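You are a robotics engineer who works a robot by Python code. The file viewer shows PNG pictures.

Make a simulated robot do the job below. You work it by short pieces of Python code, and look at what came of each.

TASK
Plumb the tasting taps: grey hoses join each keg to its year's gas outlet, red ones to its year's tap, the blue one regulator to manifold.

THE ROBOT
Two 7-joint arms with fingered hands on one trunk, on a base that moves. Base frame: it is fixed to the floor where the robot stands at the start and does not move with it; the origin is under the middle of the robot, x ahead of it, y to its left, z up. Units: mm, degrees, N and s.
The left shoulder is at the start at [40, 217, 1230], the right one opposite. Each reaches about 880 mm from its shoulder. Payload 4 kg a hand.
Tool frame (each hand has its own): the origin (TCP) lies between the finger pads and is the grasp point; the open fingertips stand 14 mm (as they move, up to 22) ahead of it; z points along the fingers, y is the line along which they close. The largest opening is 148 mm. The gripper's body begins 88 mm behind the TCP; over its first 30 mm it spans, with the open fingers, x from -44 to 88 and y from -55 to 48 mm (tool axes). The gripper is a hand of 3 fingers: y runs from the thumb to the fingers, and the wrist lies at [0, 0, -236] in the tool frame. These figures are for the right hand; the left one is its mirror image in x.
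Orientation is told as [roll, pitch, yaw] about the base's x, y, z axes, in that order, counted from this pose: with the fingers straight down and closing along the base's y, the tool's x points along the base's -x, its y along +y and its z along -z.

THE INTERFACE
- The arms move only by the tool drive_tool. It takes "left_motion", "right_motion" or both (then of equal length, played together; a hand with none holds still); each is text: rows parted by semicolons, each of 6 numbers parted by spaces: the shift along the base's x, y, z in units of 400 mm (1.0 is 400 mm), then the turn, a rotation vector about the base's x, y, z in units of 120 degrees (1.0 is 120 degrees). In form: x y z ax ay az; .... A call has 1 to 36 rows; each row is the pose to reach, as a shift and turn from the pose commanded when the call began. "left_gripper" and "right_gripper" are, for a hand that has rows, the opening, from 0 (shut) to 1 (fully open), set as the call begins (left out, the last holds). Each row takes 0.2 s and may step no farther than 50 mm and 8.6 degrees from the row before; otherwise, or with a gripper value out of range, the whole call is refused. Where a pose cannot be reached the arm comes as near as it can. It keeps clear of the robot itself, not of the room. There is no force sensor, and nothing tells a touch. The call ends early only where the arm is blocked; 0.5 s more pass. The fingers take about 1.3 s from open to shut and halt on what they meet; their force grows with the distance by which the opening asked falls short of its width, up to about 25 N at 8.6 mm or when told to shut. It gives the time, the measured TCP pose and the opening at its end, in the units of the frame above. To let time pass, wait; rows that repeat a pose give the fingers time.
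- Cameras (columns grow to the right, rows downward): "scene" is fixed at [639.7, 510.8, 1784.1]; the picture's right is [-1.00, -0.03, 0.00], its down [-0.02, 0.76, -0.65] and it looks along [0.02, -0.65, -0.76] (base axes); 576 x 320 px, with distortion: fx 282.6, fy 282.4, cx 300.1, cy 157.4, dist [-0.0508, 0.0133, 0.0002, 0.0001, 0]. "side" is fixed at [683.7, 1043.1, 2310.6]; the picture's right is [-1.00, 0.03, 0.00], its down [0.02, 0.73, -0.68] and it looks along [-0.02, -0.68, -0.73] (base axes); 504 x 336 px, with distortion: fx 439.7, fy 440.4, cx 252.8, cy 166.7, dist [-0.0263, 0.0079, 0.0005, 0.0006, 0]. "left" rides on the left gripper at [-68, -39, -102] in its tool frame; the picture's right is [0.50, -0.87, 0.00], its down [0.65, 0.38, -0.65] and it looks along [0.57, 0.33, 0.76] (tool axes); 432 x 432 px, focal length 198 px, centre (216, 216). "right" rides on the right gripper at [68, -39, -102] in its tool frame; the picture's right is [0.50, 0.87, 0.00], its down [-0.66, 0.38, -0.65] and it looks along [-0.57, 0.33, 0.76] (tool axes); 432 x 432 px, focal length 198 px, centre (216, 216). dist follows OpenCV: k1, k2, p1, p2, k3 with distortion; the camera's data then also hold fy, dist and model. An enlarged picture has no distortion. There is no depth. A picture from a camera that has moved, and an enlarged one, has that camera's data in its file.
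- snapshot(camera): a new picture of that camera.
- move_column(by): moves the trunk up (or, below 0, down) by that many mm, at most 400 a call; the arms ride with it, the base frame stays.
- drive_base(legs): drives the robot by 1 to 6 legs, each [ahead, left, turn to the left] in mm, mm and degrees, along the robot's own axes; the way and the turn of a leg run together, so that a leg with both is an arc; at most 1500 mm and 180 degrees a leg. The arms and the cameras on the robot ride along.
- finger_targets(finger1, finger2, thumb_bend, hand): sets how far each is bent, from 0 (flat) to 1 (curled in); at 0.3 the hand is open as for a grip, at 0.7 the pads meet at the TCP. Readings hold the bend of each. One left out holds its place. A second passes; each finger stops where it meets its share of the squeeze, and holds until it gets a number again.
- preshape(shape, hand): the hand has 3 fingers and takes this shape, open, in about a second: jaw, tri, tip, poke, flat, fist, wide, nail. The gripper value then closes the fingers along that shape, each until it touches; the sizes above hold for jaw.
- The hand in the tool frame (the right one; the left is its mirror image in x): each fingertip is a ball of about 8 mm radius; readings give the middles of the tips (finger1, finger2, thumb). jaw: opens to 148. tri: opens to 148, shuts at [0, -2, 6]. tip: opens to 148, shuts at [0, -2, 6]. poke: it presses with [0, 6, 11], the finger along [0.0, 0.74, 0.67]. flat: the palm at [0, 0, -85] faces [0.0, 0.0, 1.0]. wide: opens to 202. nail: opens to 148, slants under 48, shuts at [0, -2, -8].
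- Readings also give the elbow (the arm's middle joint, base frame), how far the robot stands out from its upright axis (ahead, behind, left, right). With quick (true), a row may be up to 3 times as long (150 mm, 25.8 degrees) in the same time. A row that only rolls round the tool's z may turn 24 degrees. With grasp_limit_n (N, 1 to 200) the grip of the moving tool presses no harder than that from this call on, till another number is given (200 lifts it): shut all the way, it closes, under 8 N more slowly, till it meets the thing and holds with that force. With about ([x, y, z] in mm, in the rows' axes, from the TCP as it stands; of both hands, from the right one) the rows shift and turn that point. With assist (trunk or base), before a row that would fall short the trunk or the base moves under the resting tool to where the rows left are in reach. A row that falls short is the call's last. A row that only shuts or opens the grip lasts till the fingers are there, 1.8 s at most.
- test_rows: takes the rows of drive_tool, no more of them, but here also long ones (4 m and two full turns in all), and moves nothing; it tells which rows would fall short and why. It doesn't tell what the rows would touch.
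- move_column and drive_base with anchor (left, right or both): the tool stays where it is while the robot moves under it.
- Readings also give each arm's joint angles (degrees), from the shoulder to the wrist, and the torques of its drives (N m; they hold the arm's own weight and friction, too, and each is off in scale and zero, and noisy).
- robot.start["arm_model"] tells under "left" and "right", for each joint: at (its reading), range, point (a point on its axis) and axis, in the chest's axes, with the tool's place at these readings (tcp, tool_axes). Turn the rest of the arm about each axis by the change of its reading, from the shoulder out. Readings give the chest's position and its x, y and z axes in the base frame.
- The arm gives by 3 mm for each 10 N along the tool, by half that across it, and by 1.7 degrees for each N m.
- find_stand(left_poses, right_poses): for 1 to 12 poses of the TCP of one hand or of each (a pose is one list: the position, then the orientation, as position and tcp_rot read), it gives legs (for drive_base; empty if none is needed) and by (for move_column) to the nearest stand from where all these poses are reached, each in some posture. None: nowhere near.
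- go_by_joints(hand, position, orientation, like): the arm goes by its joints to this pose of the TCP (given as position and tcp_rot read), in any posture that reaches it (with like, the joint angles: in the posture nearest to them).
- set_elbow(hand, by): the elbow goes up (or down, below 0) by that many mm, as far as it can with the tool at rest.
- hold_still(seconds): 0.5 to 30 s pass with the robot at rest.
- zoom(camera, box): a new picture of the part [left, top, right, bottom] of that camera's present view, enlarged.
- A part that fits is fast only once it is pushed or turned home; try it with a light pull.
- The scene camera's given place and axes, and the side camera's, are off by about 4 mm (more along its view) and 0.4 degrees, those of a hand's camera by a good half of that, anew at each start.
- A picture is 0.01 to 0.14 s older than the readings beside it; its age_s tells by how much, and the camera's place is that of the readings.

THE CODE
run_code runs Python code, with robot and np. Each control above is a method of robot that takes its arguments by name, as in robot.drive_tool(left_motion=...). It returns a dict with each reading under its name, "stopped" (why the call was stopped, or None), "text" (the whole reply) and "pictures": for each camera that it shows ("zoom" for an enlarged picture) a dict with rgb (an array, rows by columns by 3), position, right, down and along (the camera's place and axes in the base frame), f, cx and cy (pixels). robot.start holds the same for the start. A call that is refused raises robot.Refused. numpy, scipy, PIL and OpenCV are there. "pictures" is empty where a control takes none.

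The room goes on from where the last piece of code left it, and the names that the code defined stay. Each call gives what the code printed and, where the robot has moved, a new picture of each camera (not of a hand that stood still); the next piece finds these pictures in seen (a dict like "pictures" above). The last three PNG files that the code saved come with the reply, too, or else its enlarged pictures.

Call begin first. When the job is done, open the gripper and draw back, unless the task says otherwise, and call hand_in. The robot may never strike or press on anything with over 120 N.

Request:
begin()

```text
The code runs in /workdir/runs/start0.
t: 0.0
left_position: [445.7, 83.6, 1283.1]
left_tcp_rot: [0.0, 0.0, 0.2]
left_finger_gap: 147.9
left_shape: jaw
left_bend: [0.3, 0.3, 0.3]
left_fingertips: [[-71.0, 40.8, 5.9], [71.2, 41.1, 7.2], [0.2, -81.8, 6.7]]
left_joint angles: [127.0, 21.8, -91.4, 87.0, -102.9, 129.9, -68.0]
left_joint torques: [13.68, 0.06, 5.48, -2.32, -0.02, 0.24, 0.29]
left_elbow: [320.4, 320.3, 1438.8]
right_position: [371.8, -258.6, 1190.7]
right_tcp_rot: [0.0, 0.0, -0.1]
right_finger_gap: 147.9
right_shape: jaw
right_bend: [0.3, 0.3, 0.3]
right_fingertips: [[70.1, 41.4, 5.9], [-71.0, 40.8, 5.7], [-0.6, -82.3, 5.9]]
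right_joint angles: [-22.9, 137.1, 39.2, 119.1, -75.8, 90.0, 112.9]
right_joint torques: [9.19, 7.02, 3.84, -2.49, 0.03, 0.0, -0.06]
right_elbow: [172.8, -451.3, 1478.7]
trunk travel left (down, up): [-400.0, 106.0]
robot x, y, heading: [0.3, 2.7, 0.3]
stands out: [540.0, 276.0, 388.0, 531.0]
chest position: [3.5, -1.9, 1229.1]
chest axes: [[1.0, 0.0, -0.0039], [0.0, 1.0, 0.0008], [0.0039, -0.0008, 1.0]]
at 0 s; pictures: scene, right, left, side
```

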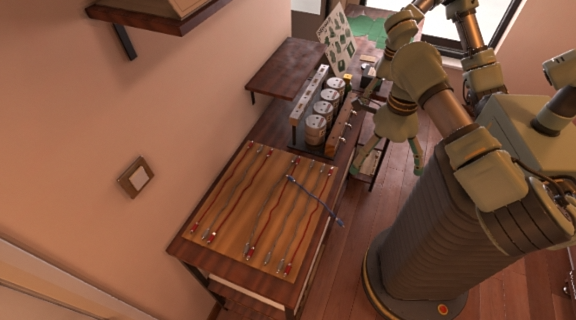

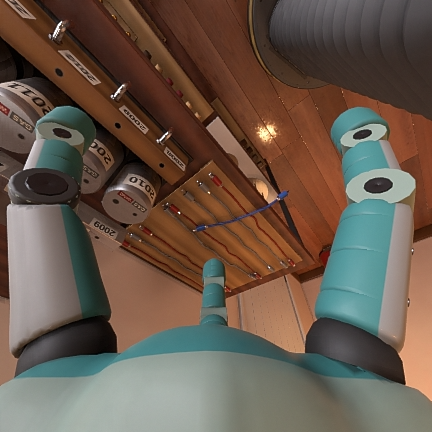

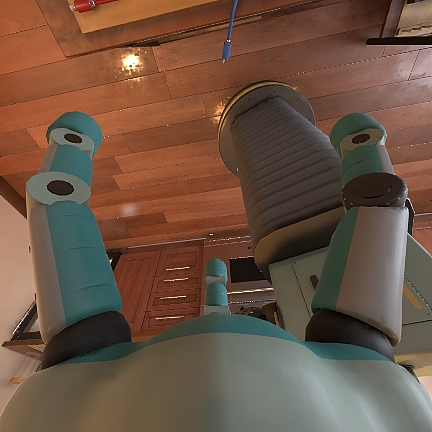

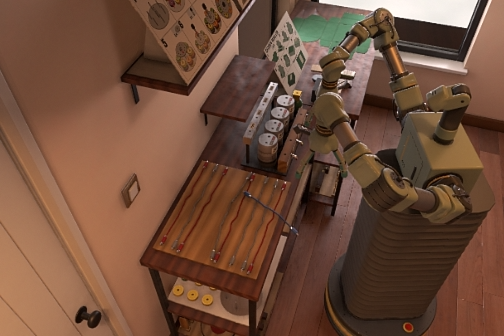

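```python
import numpy as np, cv2
from PIL import Image
print(robot.start.keys())
print(robot.start['arm_model'])
for k,v in robot.start['pictures'].items():
    print(k,{a:(b if a!='rgb' else b.shape) for a,b in v.items()})
r=robot.zoom(camera='scene',box=[270,40,390,170])
print(r['text'])
print({a:(b if a!='rgb' else b.shape) for a,b in r['pictures']['zoom'].items()})
r=robot.zoom(camera='scene',box=[170,125,360,295])
r=robot.zoom(camera='side',box=[225,60,345,190])
```

```text
dict_keys(['stopped', 'text', 't', 'left_position', 'left_tcp_rot', 'left_finger_gap', 'left_shape', 'left_bend', 'left_fingertips', 'left_joint angles', 'left_joint torques', 'left_elbow', 'right_position', 'right_tcp_rot', 'right_finger_gap', 'right_shape', 'right_bend', 'right_fingertips', 'right_joint angles', 'right_joint torques', 'right_elbow', 'trunk travel left (down, up)', 'robot x, y, heading', 'stands out', 'chest position', 'chest axes', 'pictures', 'arm_model'])
{'left': {'at': [126.96, 21.75, -91.4, 86.95, -102.89, 129.92, -68.0], 'range': [[-66.0, 170.0], [-23.0, 147.0], [-147.0, 147.0], [2.0, 144.0], [-164.0, 164.0], [-164.0, 164.0], [-172.0, 172.0]], 'point': [[35.2, 147.4, 0.8], [35.2, 217.5, 0.8], [116.3, 258.2, 62.3], [314.8, 325.1, 211.9], [367.6, 257.1, 249.2], [433.4, 85.7, 293.6], [433.8, 85.7, 238.6]], 'axis': [[0.0, -1.0, 0.0008], [-0.6044, 0.0006, 0.7967], [-0.74, -0.371, -0.561], [0.597, 0.022, -0.802], [-0.3488, 0.9073, -0.2347], [0.32, 0.804, 0.5012], [-0.007, 0.0015, 1.0]], 'slides': [False, False, False, False, False, False, False], 'tcp': [435.1, 85.4, 57.9], 'tool_axes': [[-1.0, -0.001, -0.007], [-0.001, 1.0, -0.0015], [0.007, -0.0015, -1.0]]}, 'right': {'at': [-22.95, 137.14, 39.18, 119.09, -75.81, 90.05, 112.92], 'range': [[-66.0, 170.0], [-23.0, 147.0], [-147.0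, 147.0], [2.0, 144.0], [-164.0, 164.0], [-164.0, 164.0], [-172.0, 172.0]], 'point': [[35.2, -145.4, 1.1], [35.2, -215.6, 1.1], [66.3, -290.0, 75.3], [165.2, -449.9, 251.2], [241.7, -395.6, 248.6], [361.1, -256.7, 202.4], [361.5, -256.8, 147.4]], 'axis': [[0.0, -1.0, 0.0008], [-0.9224, 0.0003, 0.3863], [0.2832, -0.6796, 0.6767], [-0.379, 0.5689, 0.7299], [0.6322, 0.7351, -0.2446], [-0.3315, 0.798, -0.5033], [0.0083, -0.0004, -1.0]], 'slides': [False, False, False, False, False, False, False], 'tcp': [363.0, -256.8, -33.2], 'tool_axes': [[-1.0, 0.002, -0.0083], [0.002, 1.0, -0.0004], [0.0083, -0.0004, -1.0]]}}
scene {'position': array([ 639.7,  510.8, 1784.1]), 'right': array([-0.9996, -0.0279,  0.    ]), 'down': array([-0.0213,  0.7627, -0.6464]), 'along': array([ 0.018 , -0.6462, -0.763 ]), 'f': 282.6, 'cx': 300.1, 'cy': 157.4, 'fy': 282.4, 'dist': array([-0.0508,  0.0133,  0.0002,  0.0001,  0.    ]), 'model': 'radial', 'age_s': 0.049, 'rgb': (320, 576, 3)}
right {'position': array([ 303.6, -297.9, 1292.5]), 'right': array([-4.995e-01,  8.663e-01,  2.000e-04]), 'down': array([0.6546, 0.3771, 0.6552]), 'along': array([ 0.5676,  0.3275, -0.7555]), 'f': 198.3, 'cx': 216.0, 'cy': 216.0, 'age_s': 0.038, 'rgb': (432, 432, 3)}
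left {'position': array([ 512.8,   43.7, 1384.1]), 'right': array([-0.4992, -0.8665,  0.    ]), 'down': array([-0.6554,  0.3776,  0.6541]), 'along': array([-0.5668,  0.3265, -0.7565]), 'f': 198.3, 'cx': 216.0, 'cy': 216.0, 'age_s': 0.053, 'rgb': (432, 432, 3)}
side {'position': array([ 683.7, 1043.1, 2310.6]), 'right': array([-0.9997,  0.0254,  0.    ]), 'down': array([ 0.0186,  0.7322, -0.6808]), 'along': array([-0.0173, -0.6806, -0.7324]), 'f': 439.7, 'cx': 252.8, 'cy': 166.7, 'fy': 440.4, 'dist': array([-0.0263,  0.0079,  0.0005,  0.0006,  0.    ]), 'model': 'radial', 'age_s': 0.031, 'rgb': (336, 504, 3)}
2.43 times; it has an f, cx and cy of its own
{'position': array([ 639.7,  510.8, 1784.1]), 'right': array([-0.9996, -0.0279,  0.    ]), 'down': array([-0.0213,  0.7627, -0.6464]), 'along': array([ 0.018 , -0.6462, -0.763 ]), 'f': 686.2, 'cx': 214.1, 'cy': 289.0, 'age_s': 0.049, 'rgb': (320, 576, 3)}
at 0 s; pictures: 002_zoom.png, 003_zoom.png, 004_zoom.png
```

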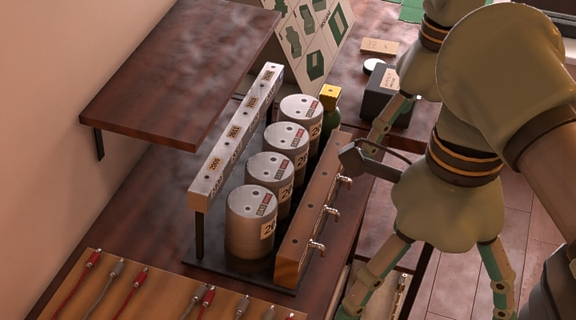

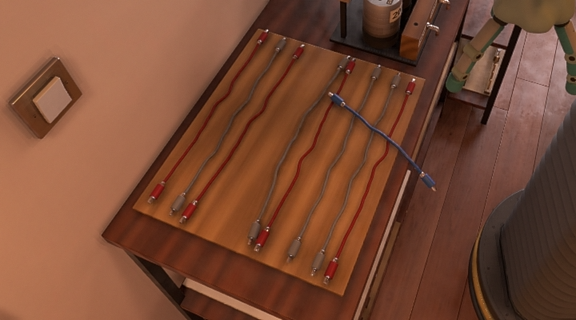

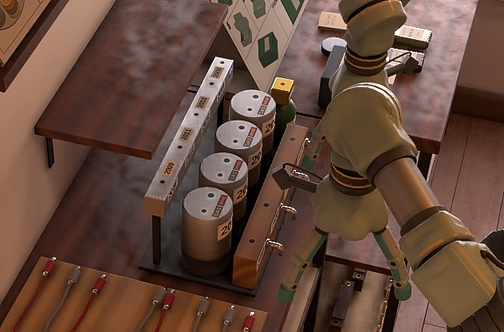

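```python
from scipy.spatial.transform import Rotation as Rot
import pickle, os
def ray(p,u,v):
    if 'dist' in p and p['dist'] is not None:
        K=np.array([[p['f'],0,p['cx']],[0,p.get('fy',p['f']),p['cy']],[0,0,1]])
        x,y=cv2.undistortPoints(np.array([[[u,v]]],float),K,np.array(p['dist'],float))[0,0]
    else:
        x=(u-p['cx'])/p['f'];y=(v-p['cy'])/p['f']
    d=np.array(p['along'])+x*np.array(p['right'])+y*np.array(p['down'])
    return np.array(p['position'],float),d/np.linalg.norm(d)
def onz(p,u,v,z):
    o,d=ray(p,u,v); return o+d*(z-o[2])/d[2]
def tri(obs):
    A=np.zeros((3,3));b=np.zeros(3);rs=[]
    for p,u,v in obs:
        o,d=ray(p,u,v);M=np.eye(3)-np.outer(d,d);A+=M;b+=M@o;rs.append((o,M))
    X=np.linalg.solve(A,b)
    return X,[round(float(np.linalg.norm(M@(X-o))),1) for o,M in rs]
def proj(p,X):
    d=np.array(X,float)-p['position'];z=d@p['along'];x=d@p['right']/z;y=d@p['down']/z
    if 'dist' in p:
        k1,k2,p1,p2,k3=p['dist'];r2=x*x+y*y;s=1+k1*r2+k2*r2*r2
        x,y=x*s+2*p1*x*y+p2*(r2+2*x*x),y*s+p1*(r2+2*y*y)+2*p2*x*y
    return np.array([p['cx']+p['f']*x,p['cy']+p.get('fy',p['f'])*y])
def up(p,s=2):
    q=dict(p);q['rgb']=cv2.resize(p['rgb'],None,fx=s,fy=s,interpolation=cv2.INTER_CUBIC)
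    q['f']=p['f']*s;q['cx']=(p['cx']+.5)*s-.5;q['cy']=(p['cy']+.5)*s-.5
    if 'fy' in p:q['fy']=p['fy']*s
    return q
def save(p,name):
    Image.fromarray(p['rgb'] if isinstance(p,dict) else p).save(name+'.png')
def Z(cam,box,name=None,s=2):
    p=robot.zoom(camera=cam,box=[int(b) for b in box])['pictures']['zoom']
    if s!=1:p=up(p,s)
    if name:save(p,name)
    return p
a=Z('scene',[270,55,370,165],'a')
b=Z('side',[230,70,320,180],'b')
c=Z('scene',[270,160,360,240],'c')
```

```text
at 0 s; pictures: a.png, b.png, c.png
```

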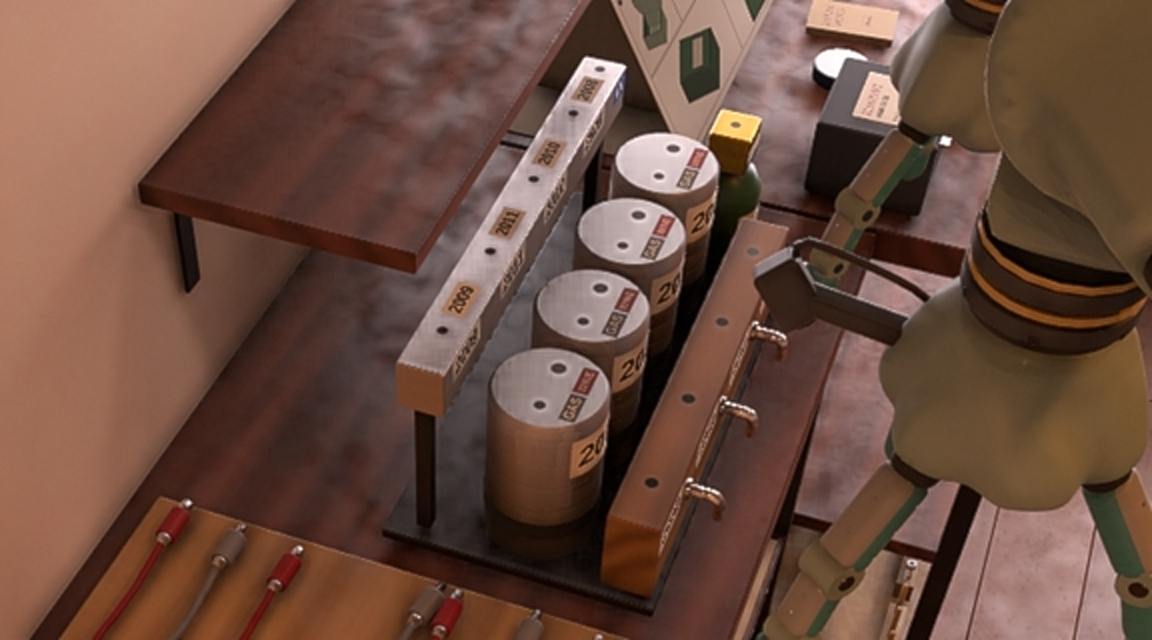

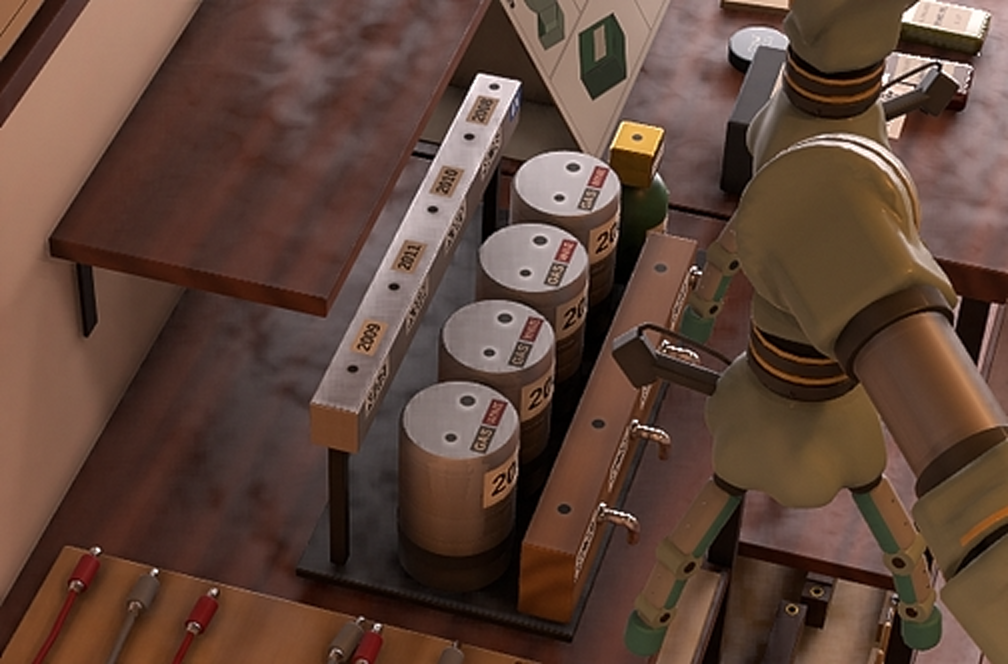

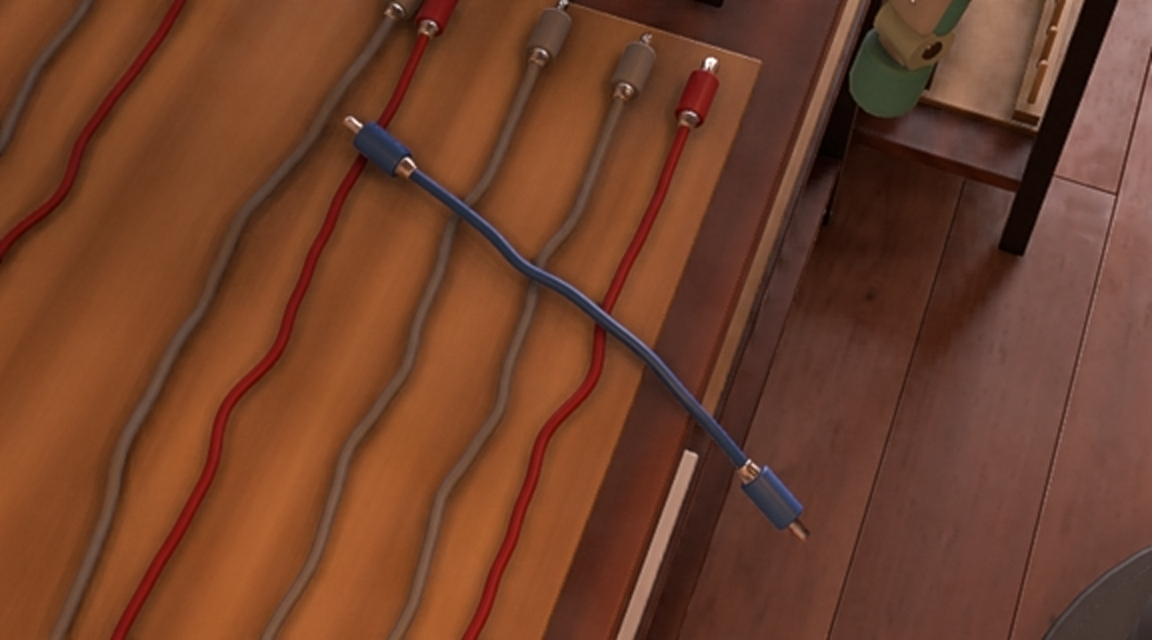

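```python
pairs={'M0':((442,330),(353,369)),'M1':((490,251),(394,287)),'M2':((534,179),(432,210)),'M3':((573,113),(469,137)),'Min':((599,69),(494,87)),
'K0g':((539,405),(451,437)),'K0w':((558,369),(468,401)),'K1g':((583,321),(489,353)),'K1w':((600,288),(505,318)),
'K2g':((622,245),(525,273)),'K2w':((638,215),(540,240)),'K3g':((658,176),(559,198)),'K3w':((673,149),(573,167)),
'R':((736,125),(637,137)),'T0':((651,483),(564,509)),'T1':((689,399),(598,424)),'T3':((752,252),(661,268)),
'shelf_c':((415,254),(326,297)),'shelf_b':((139,186),(49,238)),'board':((163,497),(66,547)),'base':((384,530),(297,568)),'base2':((653,602),(573,629)),
'h1':((187,503),(97,552))}
P0={}
for k,(u,v) in pairs.items():
    X,e=tri([(a,*u),(b,*v)]);P0[k]=X;print(k,X.round(1),e)
d=Z('scene',[170,130,360,290],'a')
e=Z('side',[140,150,310,290],'b')
```

```text
M0 [ 665.2  -95.6 1267.7] [0.6, 0.6]
M1 [ 640.3 -211.6 1227.6] [3.9, 3.9]
M2 [ 612.4 -345.7 1179.5] [5.6, 5.6]
M3 [ 582.6 -464.7 1148.9] [7.3, 7.3]
Min [ 560.6 -546.2 1132. ] [8.2, 8.2]
K0g [ 627.1  195.7 1491.8] [1.3, 1.3]
K0w [ 614.1   80.8 1403.8] [4.2, 4.2]
K1g [ 591.8  -97.8 1274.7] [6.2, 6.2]
K1w [ 575.2 -202.5 1209.7] [7.4, 7.4]
K2g [ 554.7 -305.8 1159. ] [8.2, 8.2]
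K2w [ 538.7 -377.7 1127.9] [8.6, 8.6]
K3g [ 519.7 -448.5 1108.1] [9.1, 9.1]
K3w [ 504.  -508.6 1088.9] [9.2, 9.2]
R [ 446.2 -594.  1051.7] [9.7, 9.7]
T0 [  240.6 -2366.6 -1161.5] [4.0, 4.0]
T1 [ 479.5 -429.9  909. ] [9.8, 9.8]
T3 [ 426.2 -543.4  965.8] [10.8, 10.8]
shelf_c [ 681.1 -177.2 1250.8] [2.2, 2.2]
shelf_b [ 861.  -322.1 1183.5] [0.7, 0.7]
board [ 864.4 -250.1  973. ] [7.3, 7.3]
base [ 703.1 -151.  1052.4] [7.4, 7.4]
base2 [ 460.  -603.   469.3] [7.4, 7.4]
h1 [ 838.9 -214.7 1004.8] [7.5, 7.5]
at 0 s; pictures: a.png, b.png
```

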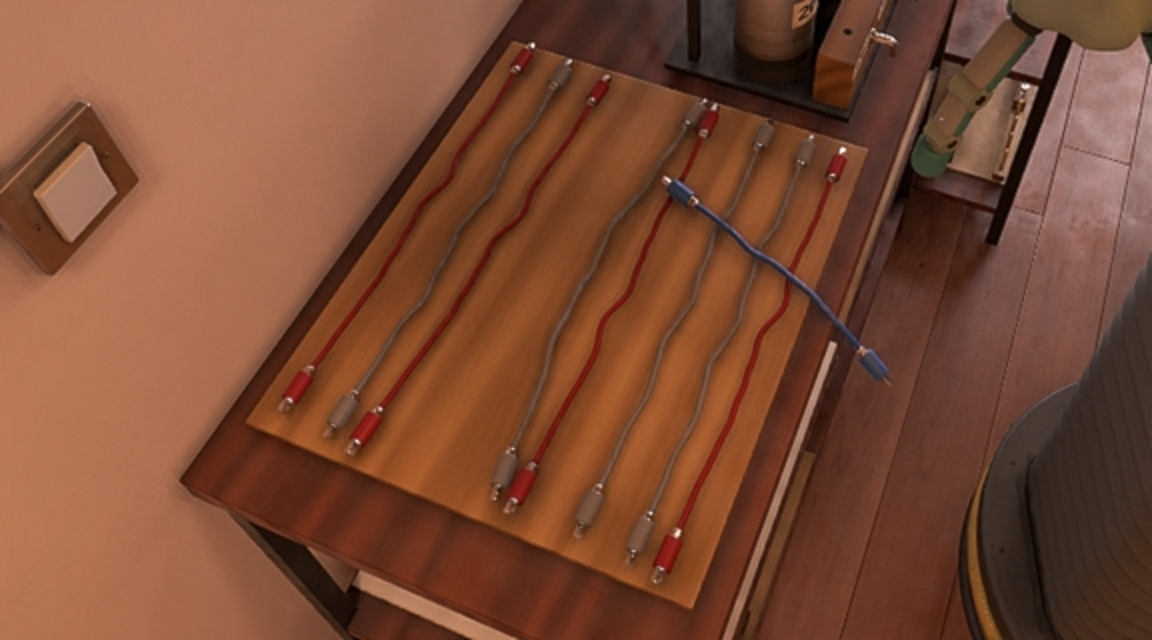

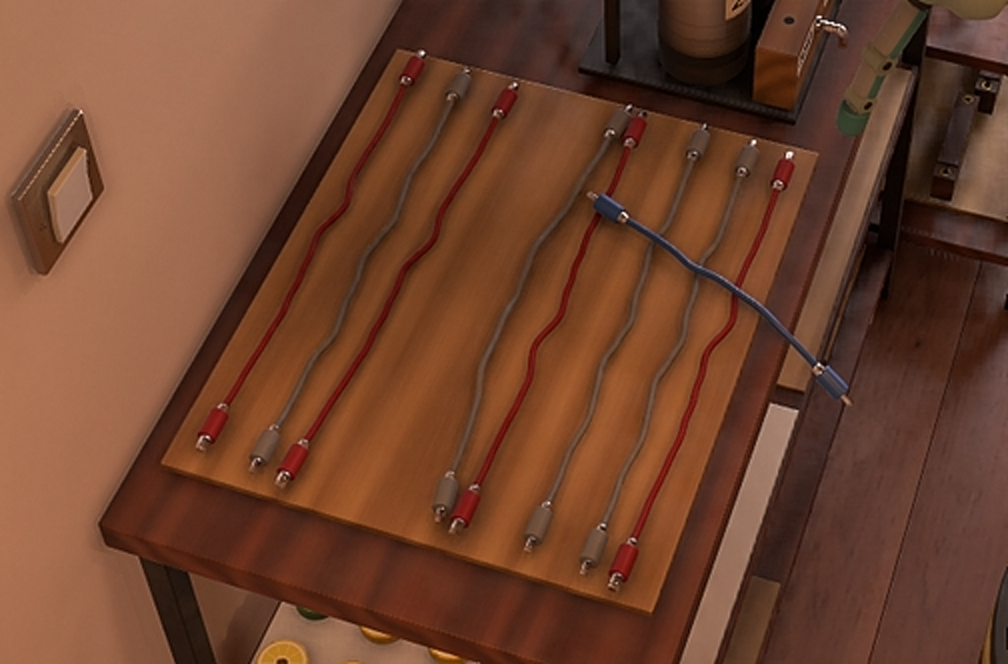

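```python
r0=Z('right',[0,0,216,216],'a')
r1=Z('right',[110,140,310,320],'b')
l0=Z('left',[0,0,260,100],'c')
```

```text
at 0 s; pictures: a.png, b.png, c.png
```

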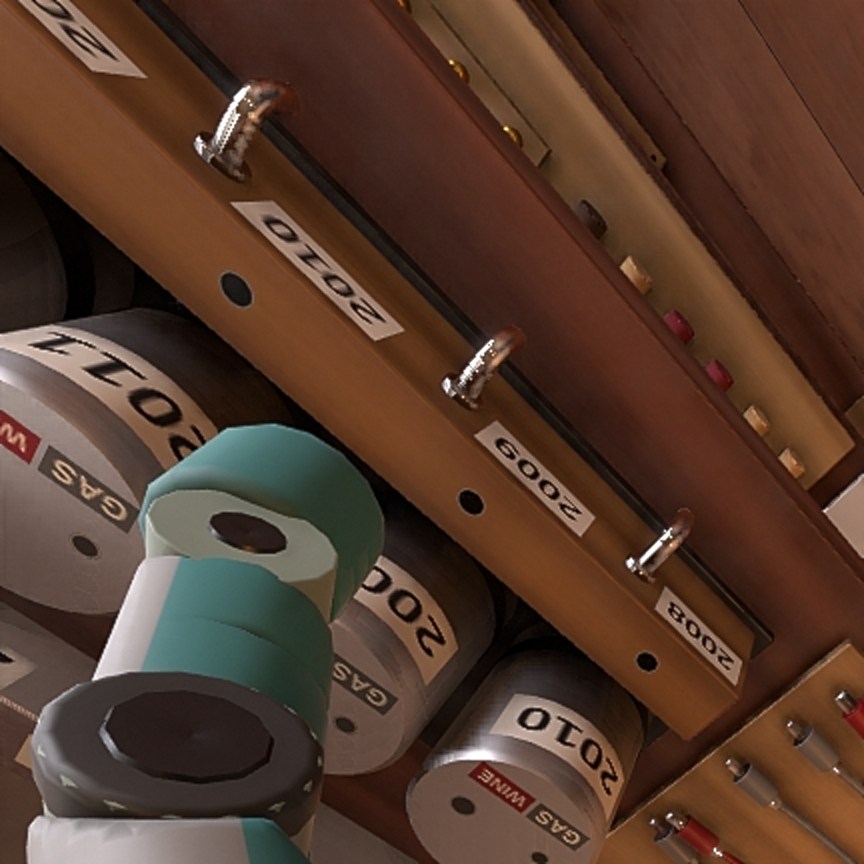

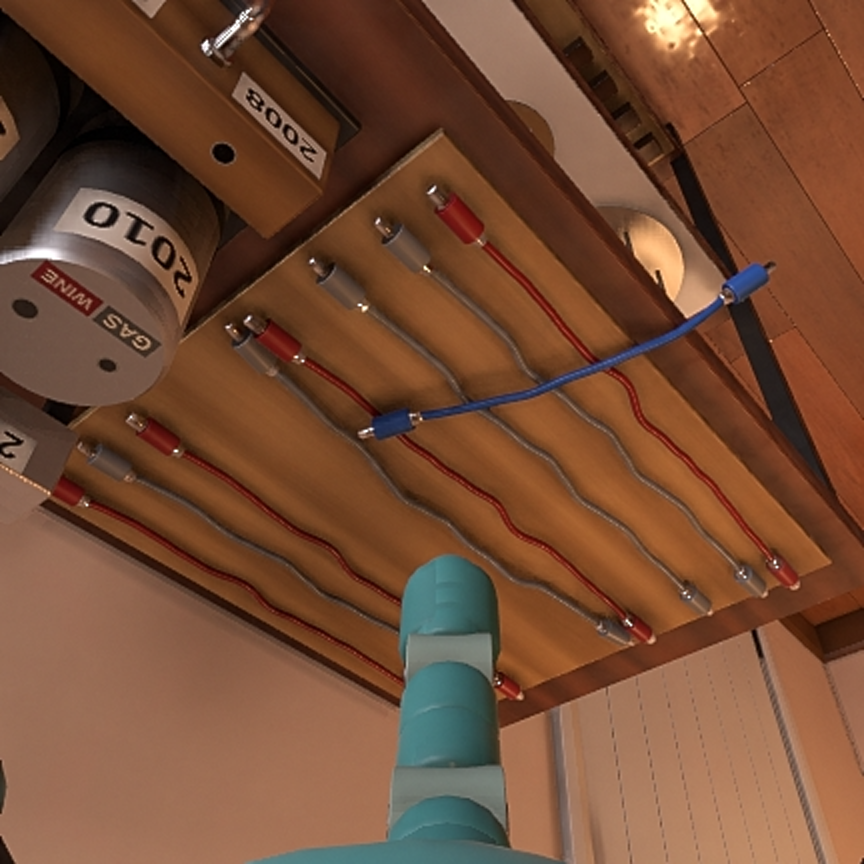

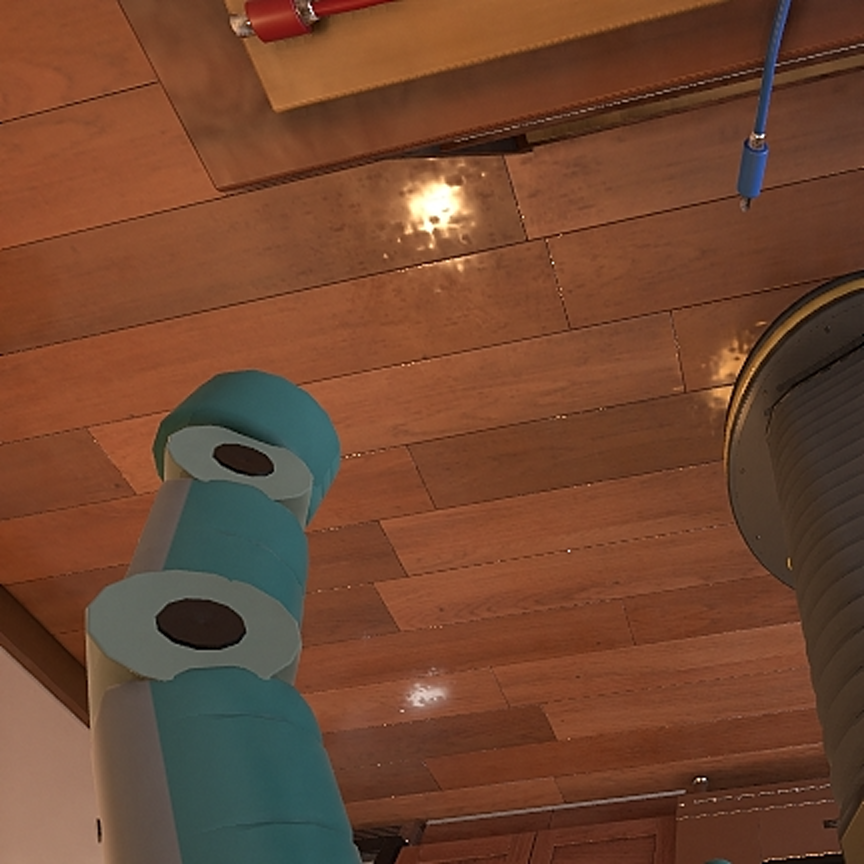

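```python
def T(name,*obs):
    X,e=tri(obs);print(name,X.round(1),e);return X
T('T0',(a,651,483),(b,564,509),(r0,647,661))
T('T1',(a,689,399),(b,598,424),(r0,471,502))
T('T2',(a,722,322),(r0,236,289))
T('K0w',(a,558,369),(b,468,401),(r0,463,805))
T('K0g',(a,539,405),(b,451,437),(r0,539,857))
T('K1g',(a,583,321),(b,489,353),(r0,346,724))
T('K2g',(a,622,245),(b,525,273),(r0,85,546))
T('boardNR',(d,868,148),(e,818,153),(r1,442,129))
T('boardNL',(d,694,608),(e,653,612),(r1,833,562),(l0,276,111))
T('tabNL',(r1,862,558),(l0,218,190))
T('blue in body',(d,681,192),(e,607,207),(r1,393,425))
T('blue in tip',(d,664,179),(e,589,194),(r1,360,435))
T('blue out body',(d,874,364),(e,833,384),(r1,746,283),(l0,753,170))
T('blue out tip',(d,890,383),(e,850,403),(r1,776,264),(l0,744,210))
T('red0 body',(d,837,167),(e,784,173),(r1,461,219))
T('red0 body2',(d,668,553),(e,625,561),(r1,783,574),(l0,273,17))
T('g body',(d,805,153),(e,746,160),(r1,408,247))
T('r far',(d,599,91),(e,505,100),(r1,158,437))
T('base corner',(a,653,602),(b,573,629),(r0,773,640))
```

```text
T0 [ 514.9 -304.2  940.5] [13.3, 6.6, 6.9]
T1 [ 482.5 -394.3  939.2] [13.0, 6.6, 6.5]
T2 [ 454.  -490.2  934.2] [9.8, 9.8]
K0w [ 585.  -351.1 1005.6] [12.5, 7.6, 5.5]
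K0g [ 598.6 -313.1 1006.2] [12.5, 7.1, 5.9]
K1g [ 566.6 -403.1 1005. ] [12.7, 7.4, 5.7]
K2g [ 534.8 -494.9 1003.1] [12.8, 8.2, 5.2]
boardNR [ 489.9 -209.   864.1] [14.4, 5.7, 8.7]
boardNL [655.5 254.5 866. ] [12.3, 4.9, 5.5, 2.7]
tabNL [668.2 343.1 814.6] [6.5, 6.5]
blue in body [ 684.9 -136.1  879.5] [12.3, 5.2, 7.2]
blue in tip [ 702.3 -151.2  880.7] [12.5, 6.8, 5.9]
blue out body [494.7  25.1 832.8] [14.9, 5.4, 5.6, 5.1]
blue out tip [479.2  39.  822.7] [15.1, 3.7, 7.2, 5.9]
red0 body [ 525.2 -175.5  875.5] [13.5, 6.2, 7.3]
red0 body2 [677.  217.4 878.2] [12.9, 5.6, 4.8, 4.1]
g body [ 557.8 -192.7  874.5] [13.6, 5.6, 8.1]
r far [ 779.8 -270.2  876.1] [13.0, 6.7, 6.8]
base corner [ 508.3 -248.3  872.9] [15.3, 6.3, 9.0]
at 0 s; pictures: none, as the robot has not moved
```

```python
import time,datetime
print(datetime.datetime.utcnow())
R0=np.diag([-1.,1,-1])
def rpy2R(r): return Rot.from_euler('xyz',r,degrees=True).as_matrix()@R0
def R2rpy(R): return Rot.from_matrix(R@R0.T).as_euler('xyz',degrees=True)
S=dict(robot.start)
def upd(r):
    global S
    for k,v in r.items():
        if k!='pictures': S[k]=v
    return r
def pose(h): return np.array(S[h+'_position'],float),rpy2R(S[h+'_tcp_rot'])
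zero='0 0 0 0 0 0'
for g in [0.6,0.4,0.25,0.15,0.08,0.0]:
    r=upd(robot.drive_tool(left_motion=zero,left_gripper=g))
    print(g,r['t'],r['left_finger_gap'],r['left_bend'],r['left_fingertips'])
print(r['text'])
print(r['pictures'].keys())
a=Z('scene',[330,100,430,200],'a')
b=Z('side',[270,80,370,200],'b')
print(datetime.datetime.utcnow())
```

```text
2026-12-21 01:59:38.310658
0.6 2.7 89.8 [0.46, 0.46, 0.46] [[-44.3, 26.4, 6.2], [45.8, 26.1, 5.4], [0.5, -51.9, 5.7]]
0.4 4.0 59.3 [0.54, 0.54, 0.54] [[-31.8, 19.1, 5.5], [32.1, 18.5, 6.1], [0.3, -36.8, 6.2]]
0.25 5.5 35.8 [0.61, 0.61, 0.6] [[-21.4, 13.3, 5.7], [21.8, 12.1, 6.0], [-0.1, -26.3, 6.4]]
0.15 6.8 20.7 [0.65, 0.65, 0.64] [[-15.4, 7.7, 6.5], [14.7, 7.7, 6.5], [0.3, -18.7, 5.0]]
0.08 7.8 11.4 [0.69, 0.69, 0.67] [[-8.9, 5.0, 4.6], [8.9, 5.0, 4.4], [-0.8, -12.2, 5.3]]
0.0 8.9 0.1 [0.71, 0.71, 0.7] [[-4.8, 3.3, 6.2], [4.5, 2.8, 5.3], [0.1, -5.2, 6.2]]
t: 8.9
left_position: [443.5, 83.6, 1283.4]
left_tcp_rot: [0.1, 0.1, 0.2]
left_finger_gap: 0.1
left_shape: jaw
left_bend: [0.71, 0.71, 0.7]
left_fingertips: [[-4.8, 3.3, 6.2], [4.5, 2.8, 5.3], [0.1, -5.2, 6.2]]
left_joint angles: [127.1, 21.9, -91.4, 87.2, -102.8, 130.1, -68.0]
left_joint torques: [13.73, 0.14, 5.56, -2.24, -0.01, 0.23, 0.3]
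left_elbow: [321.8, 322.7, 1440.9]
right_position: [372.1, -258.5, 1190.3]
right_tcp_rot: [0.0, 0.0, -0.1]
right_finger_gap: 147.9
right_shape: jaw
right_bend: [0.3, 0.3, 0.3]
right_fingertips: [[70.1, 41.4, 5.9], [-71.0, 40.8, 5.7], [-0.6, -82.3, 5.9]]
right_joint angles: [-23.0, 137.1, 39.2, 119.0, -75.8, 90.0, 112.9]
right_joint torques: [9.28, 7.02, 3.94, -2.47, 0.04, 0.01, -0.09]
right_elbow: [172.8, -451.3, 1478.7]
left joints allow a turn about the tool's z of: [100.0, -260.0]
trunk travel left (down, up): [-400.0, 106.0]
robot x, y, heading: [0.3, 2.7, 0.3]
stands out: [538.0, 276.0, 389.0, 531.0]
chest position: [3.5, -1.9, 1229.1]
chest axes: [[1.0, 0.0, -0.0039], [0.0, 1.0, 0.0008], [0.0039, -0.0008, 1.0]]
dict_keys([])
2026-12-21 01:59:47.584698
at 9 s; pictures: scene, left, side, a.png, b.png
```

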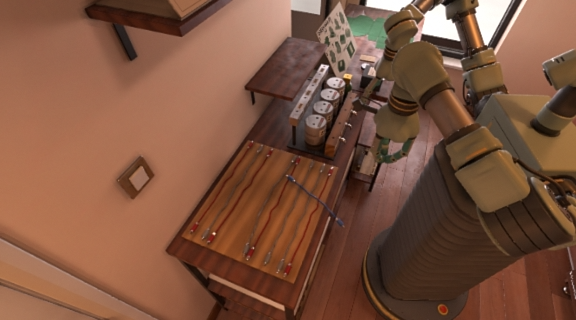

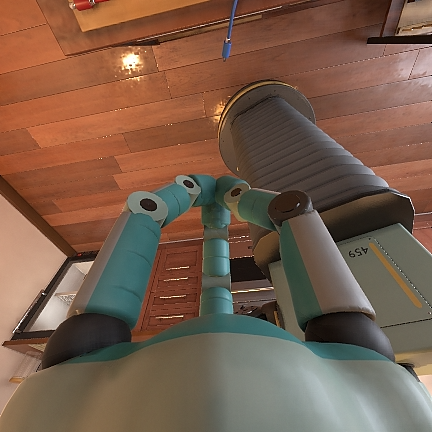

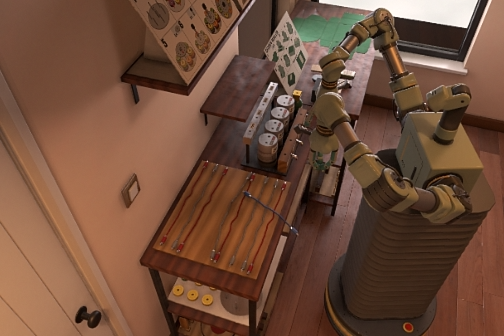

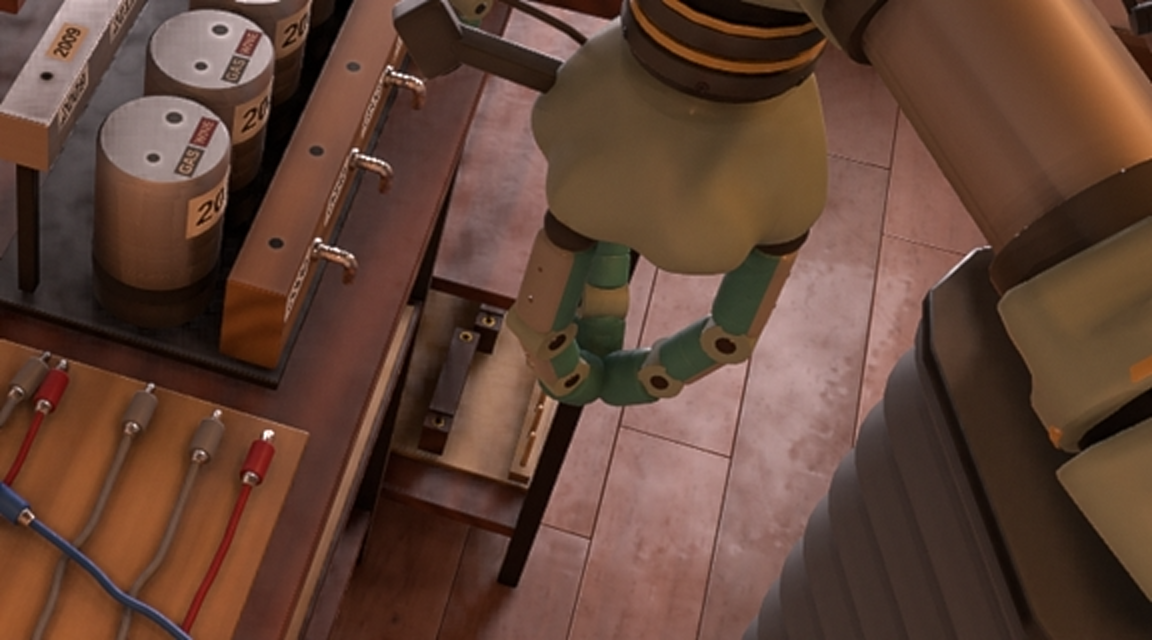

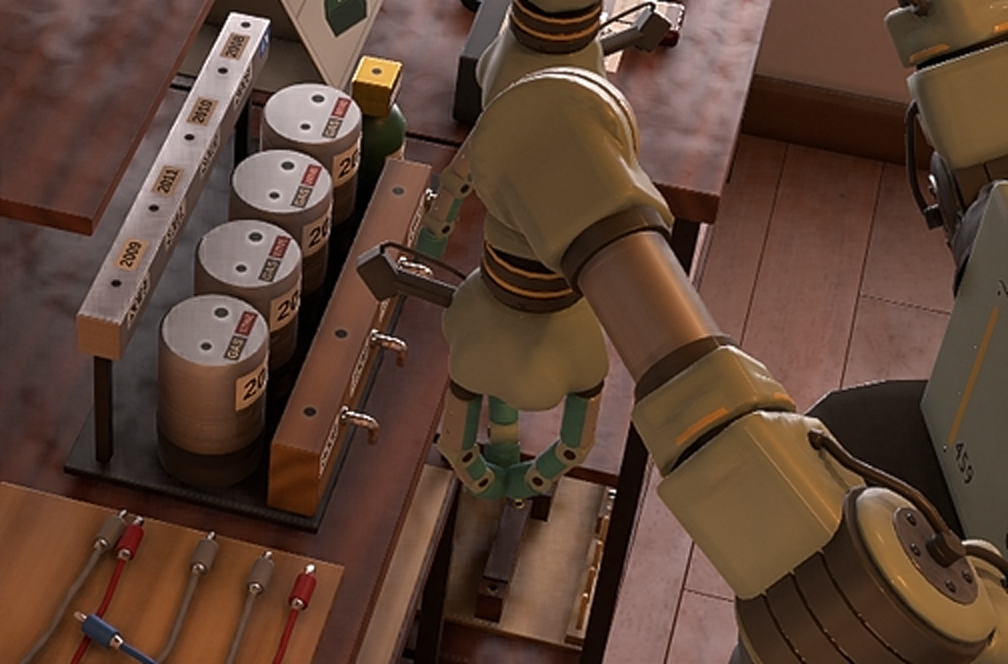

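```python
from scipy.spatial.transform import Slerp
def fmt(rows): return '; '.join(' '.join('%.6f'%x for x in r) for r in rows)
def rel(p0,R0_,p,R):
    return np.r_[(np.array(p)-p0)/400, Rot.from_matrix(R@R0_.T).as_rotvec(degrees=True)/120]
def interp(p0,Ra,p1,Rb,step=40,astep=7.5,nmin=1):
    rv=Rot.from_matrix(Rb@Ra.T).as_rotvec()
    n=max(nmin,int(np.ceil(max(np.linalg.norm(np.array(p1)-p0)/step,np.degrees(np.linalg.norm(rv))/astep))))
    return [(p0+(np.array(p1)-p0)*i/n,Rot.from_rotvec(rv*i/n).as_matrix()@Ra) for i in range(1,n+1)]
def path(h,wps,step=40,astep=7.5,start=None):
    p,R=start if start is not None else pose(h);out=[]
    for w in wps:
        p1=np.array(w[0],float) if w[0] is not None else p;R1=w[1] if w[1] is not None else R
        out+=interp(p,R,p1,R1,step,astep);p,R=p1,R1
    return out
def test(h,wps,step=150,astep=25):
    p0,Ra=pose(h);pp=path(h,wps,step,astep)
    r=robot.test_rows(**{h+'_motion':fmt([rel(p0,Ra,p,R) for p,R in pp])});return r['text']
def run(paths,grip=None,verbose=True,**kw):
    # paths: {hand:[(p,R),...]} of equal length
    n=len(next(iter(paths.values())));i=0
    while i<n:
        args=dict(kw);m=min(n-i,36)
        for h,pp in paths.items():
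            p0,Ra=pose(h)
            if i>0:p0,Ra=pp[i-1]
            args[h+'_motion']=fmt([rel(p0,Ra,p,R) for p,R in pp[i:i+m]])
            if grip and h in grip and i==0:args[h+'_gripper']=grip[h]
        r=upd(robot.drive_tool(**args));i+=m
        if r['stopped']: print('STOPPED',r['stopped']);break
    for h,pp in paths.items():
        p,R=pose(h);ep=np.linalg.norm(p-pp[-1][0]);er=np.degrees(Rot.from_matrix(R@pp[-1][1].T).magnitude())
        if verbose or ep>4 or er>2: print(h,'at',p,S[h+'_tcp_rot'],'err %.1f mm %.1f deg'%(ep,er),'gap',S[h+'_finger_gap'],'J',S[h+'_joint angles'])
    return r
def move(h,p=None,R=None,g=None,step=40,astep=7.5,**kw):
    return run({h:path(h,[(p,R)],step,astep)},grip=None if g is None else {h:g},**kw)
def snap(cam,name=None,s=2):
    r=robot.snapshot(camera=cam);p=r['pictures'][cam]
    if s!=1:p=up(p,s)
    if name:save(p,name)
    return p
print(test('right',[([330,-430,1260],rpy2R([0,0,-45]))]))
r=move('right',[330,-430,1260],rpy2R([0,0,-45]))
print(r['text'])
v1=snap('right','a')
print({k:v for k,v in v1.items() if k!='rgb'})
```

```text
every row is in reach
right fingertips at the last pose, as now bent (base frame): [[308.0, -350.0, 1256.0], [408.0, -451.0, 1257.0], [271.0, -487.0, 1257.0]]
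right at [ 328.2 -430.1 1262.8] [-0.4, 0.0, -45.0] err 3.3 mm 0.4 deg gap 147.9 J [3.2, 128.8, 12.5, 104.7, -86.6, 114.3, 116.4]
t: 11.5
left_position: [443.6, 83.5, 1283.3]
left_tcp_rot: [0.1, 0.1, 0.1]
left_finger_gap: 0.1
left_shape: jaw
left_bend: [0.71, 0.71, 0.7]
left_fingertips: [[-4.8, 3.3, 6.2], [4.5, 2.8, 5.3], [0.1, -5.2, 6.2]]
left_joint angles: [127.2, 21.9, -91.5, 87.0, -102.8, 130.1, -68.2]
left_joint torques: [13.76, 0.22, 5.59, -2.31, 0.0, 0.26, 0.33]
left_elbow: [317.3, 326.6, 1440.6]
right_position: [328.2, -430.1, 1262.8]
right_tcp_rot: [-0.4, 0.0, -45.0]
right_finger_gap: 147.9
right_shape: jaw
right_bend: [0.3, 0.3, 0.3]
right_fingertips: [[70.1, 41.4, 5.9], [-71.0, 40.8, 5.7], [-0.6, -82.3, 5.9]]
right_joint angles: [3.2, 128.8, 12.5, 104.7, -86.6, 114.3, 116.4]
right_joint torques: [5.7, 12.4, 4.47, -2.09, 0.09, 0.05, -0.05]
right_elbow: [56.8, -495.7, 1462.2]
right joints allow a turn about the tool's z of: [60.0, -280.0]
trunk travel left (down, up): [-400.0, 106.0]
robot x, y, heading: [0.3, 2.7, 0.3]
stands out: [538.0, 276.0, 388.0, 577.0]
chest position: [3.4, -1.8, 1227.7]
chest axes: [[1.0, 0.0, -0.0035], [0.0, 1.0, 0.0012], [0.0035, -0.0012, 1.0]]
{'position': array([ 253. , -408.3, 1363.7]), 'right': array([ 0.2578,  0.9662, -0.0047]), 'down': array([ 0.7336, -0.1926,  0.6517]), 'along': array([ 0.6287, -0.1714, -0.7584]), 'f': 396.6, 'cx': 432.5, 'cy': 432.5, 'age_s': 0.044}
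at 12 s; pictures: scene, right, side, a.png
```

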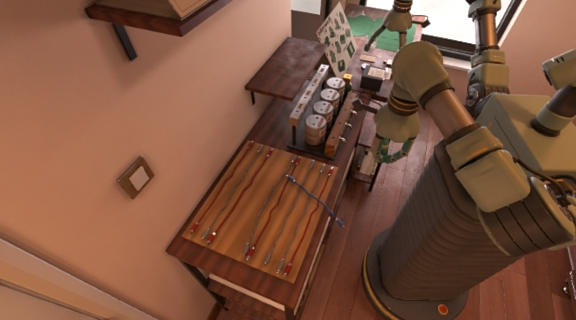

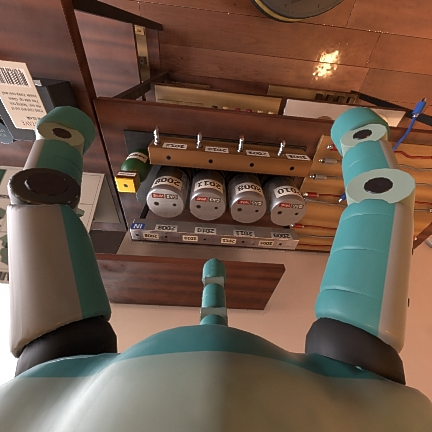

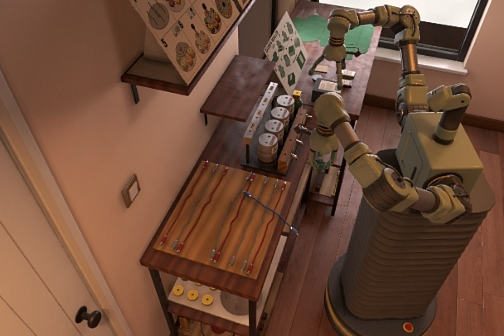

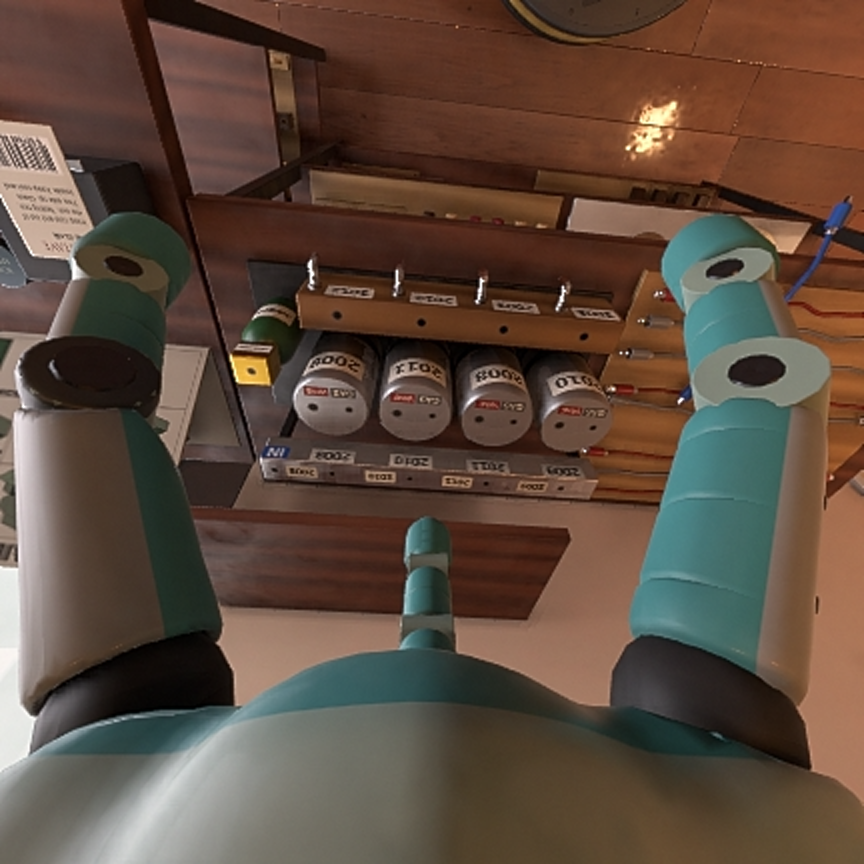

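```python
r=upd(robot.hold_still(seconds=1));print(pose('right')[0],S['right_tcp_rot'])
w1=Z('right',[110,110,320,320],'a',s=3)
w1a=Z('right',[110,150,220,260],None,s=2)
w1b=Z('right',[210,150,320,260],None,s=2)
save(np.hstack([w1a['rgb'],w1b['rgb']])[::-1,::-1],'b')
```

```text
[ 328.1 -430.3 1262.7] [-0.4, 0.0, -45.0]
at 13 s; pictures: scene, side, a.png, b.png
```

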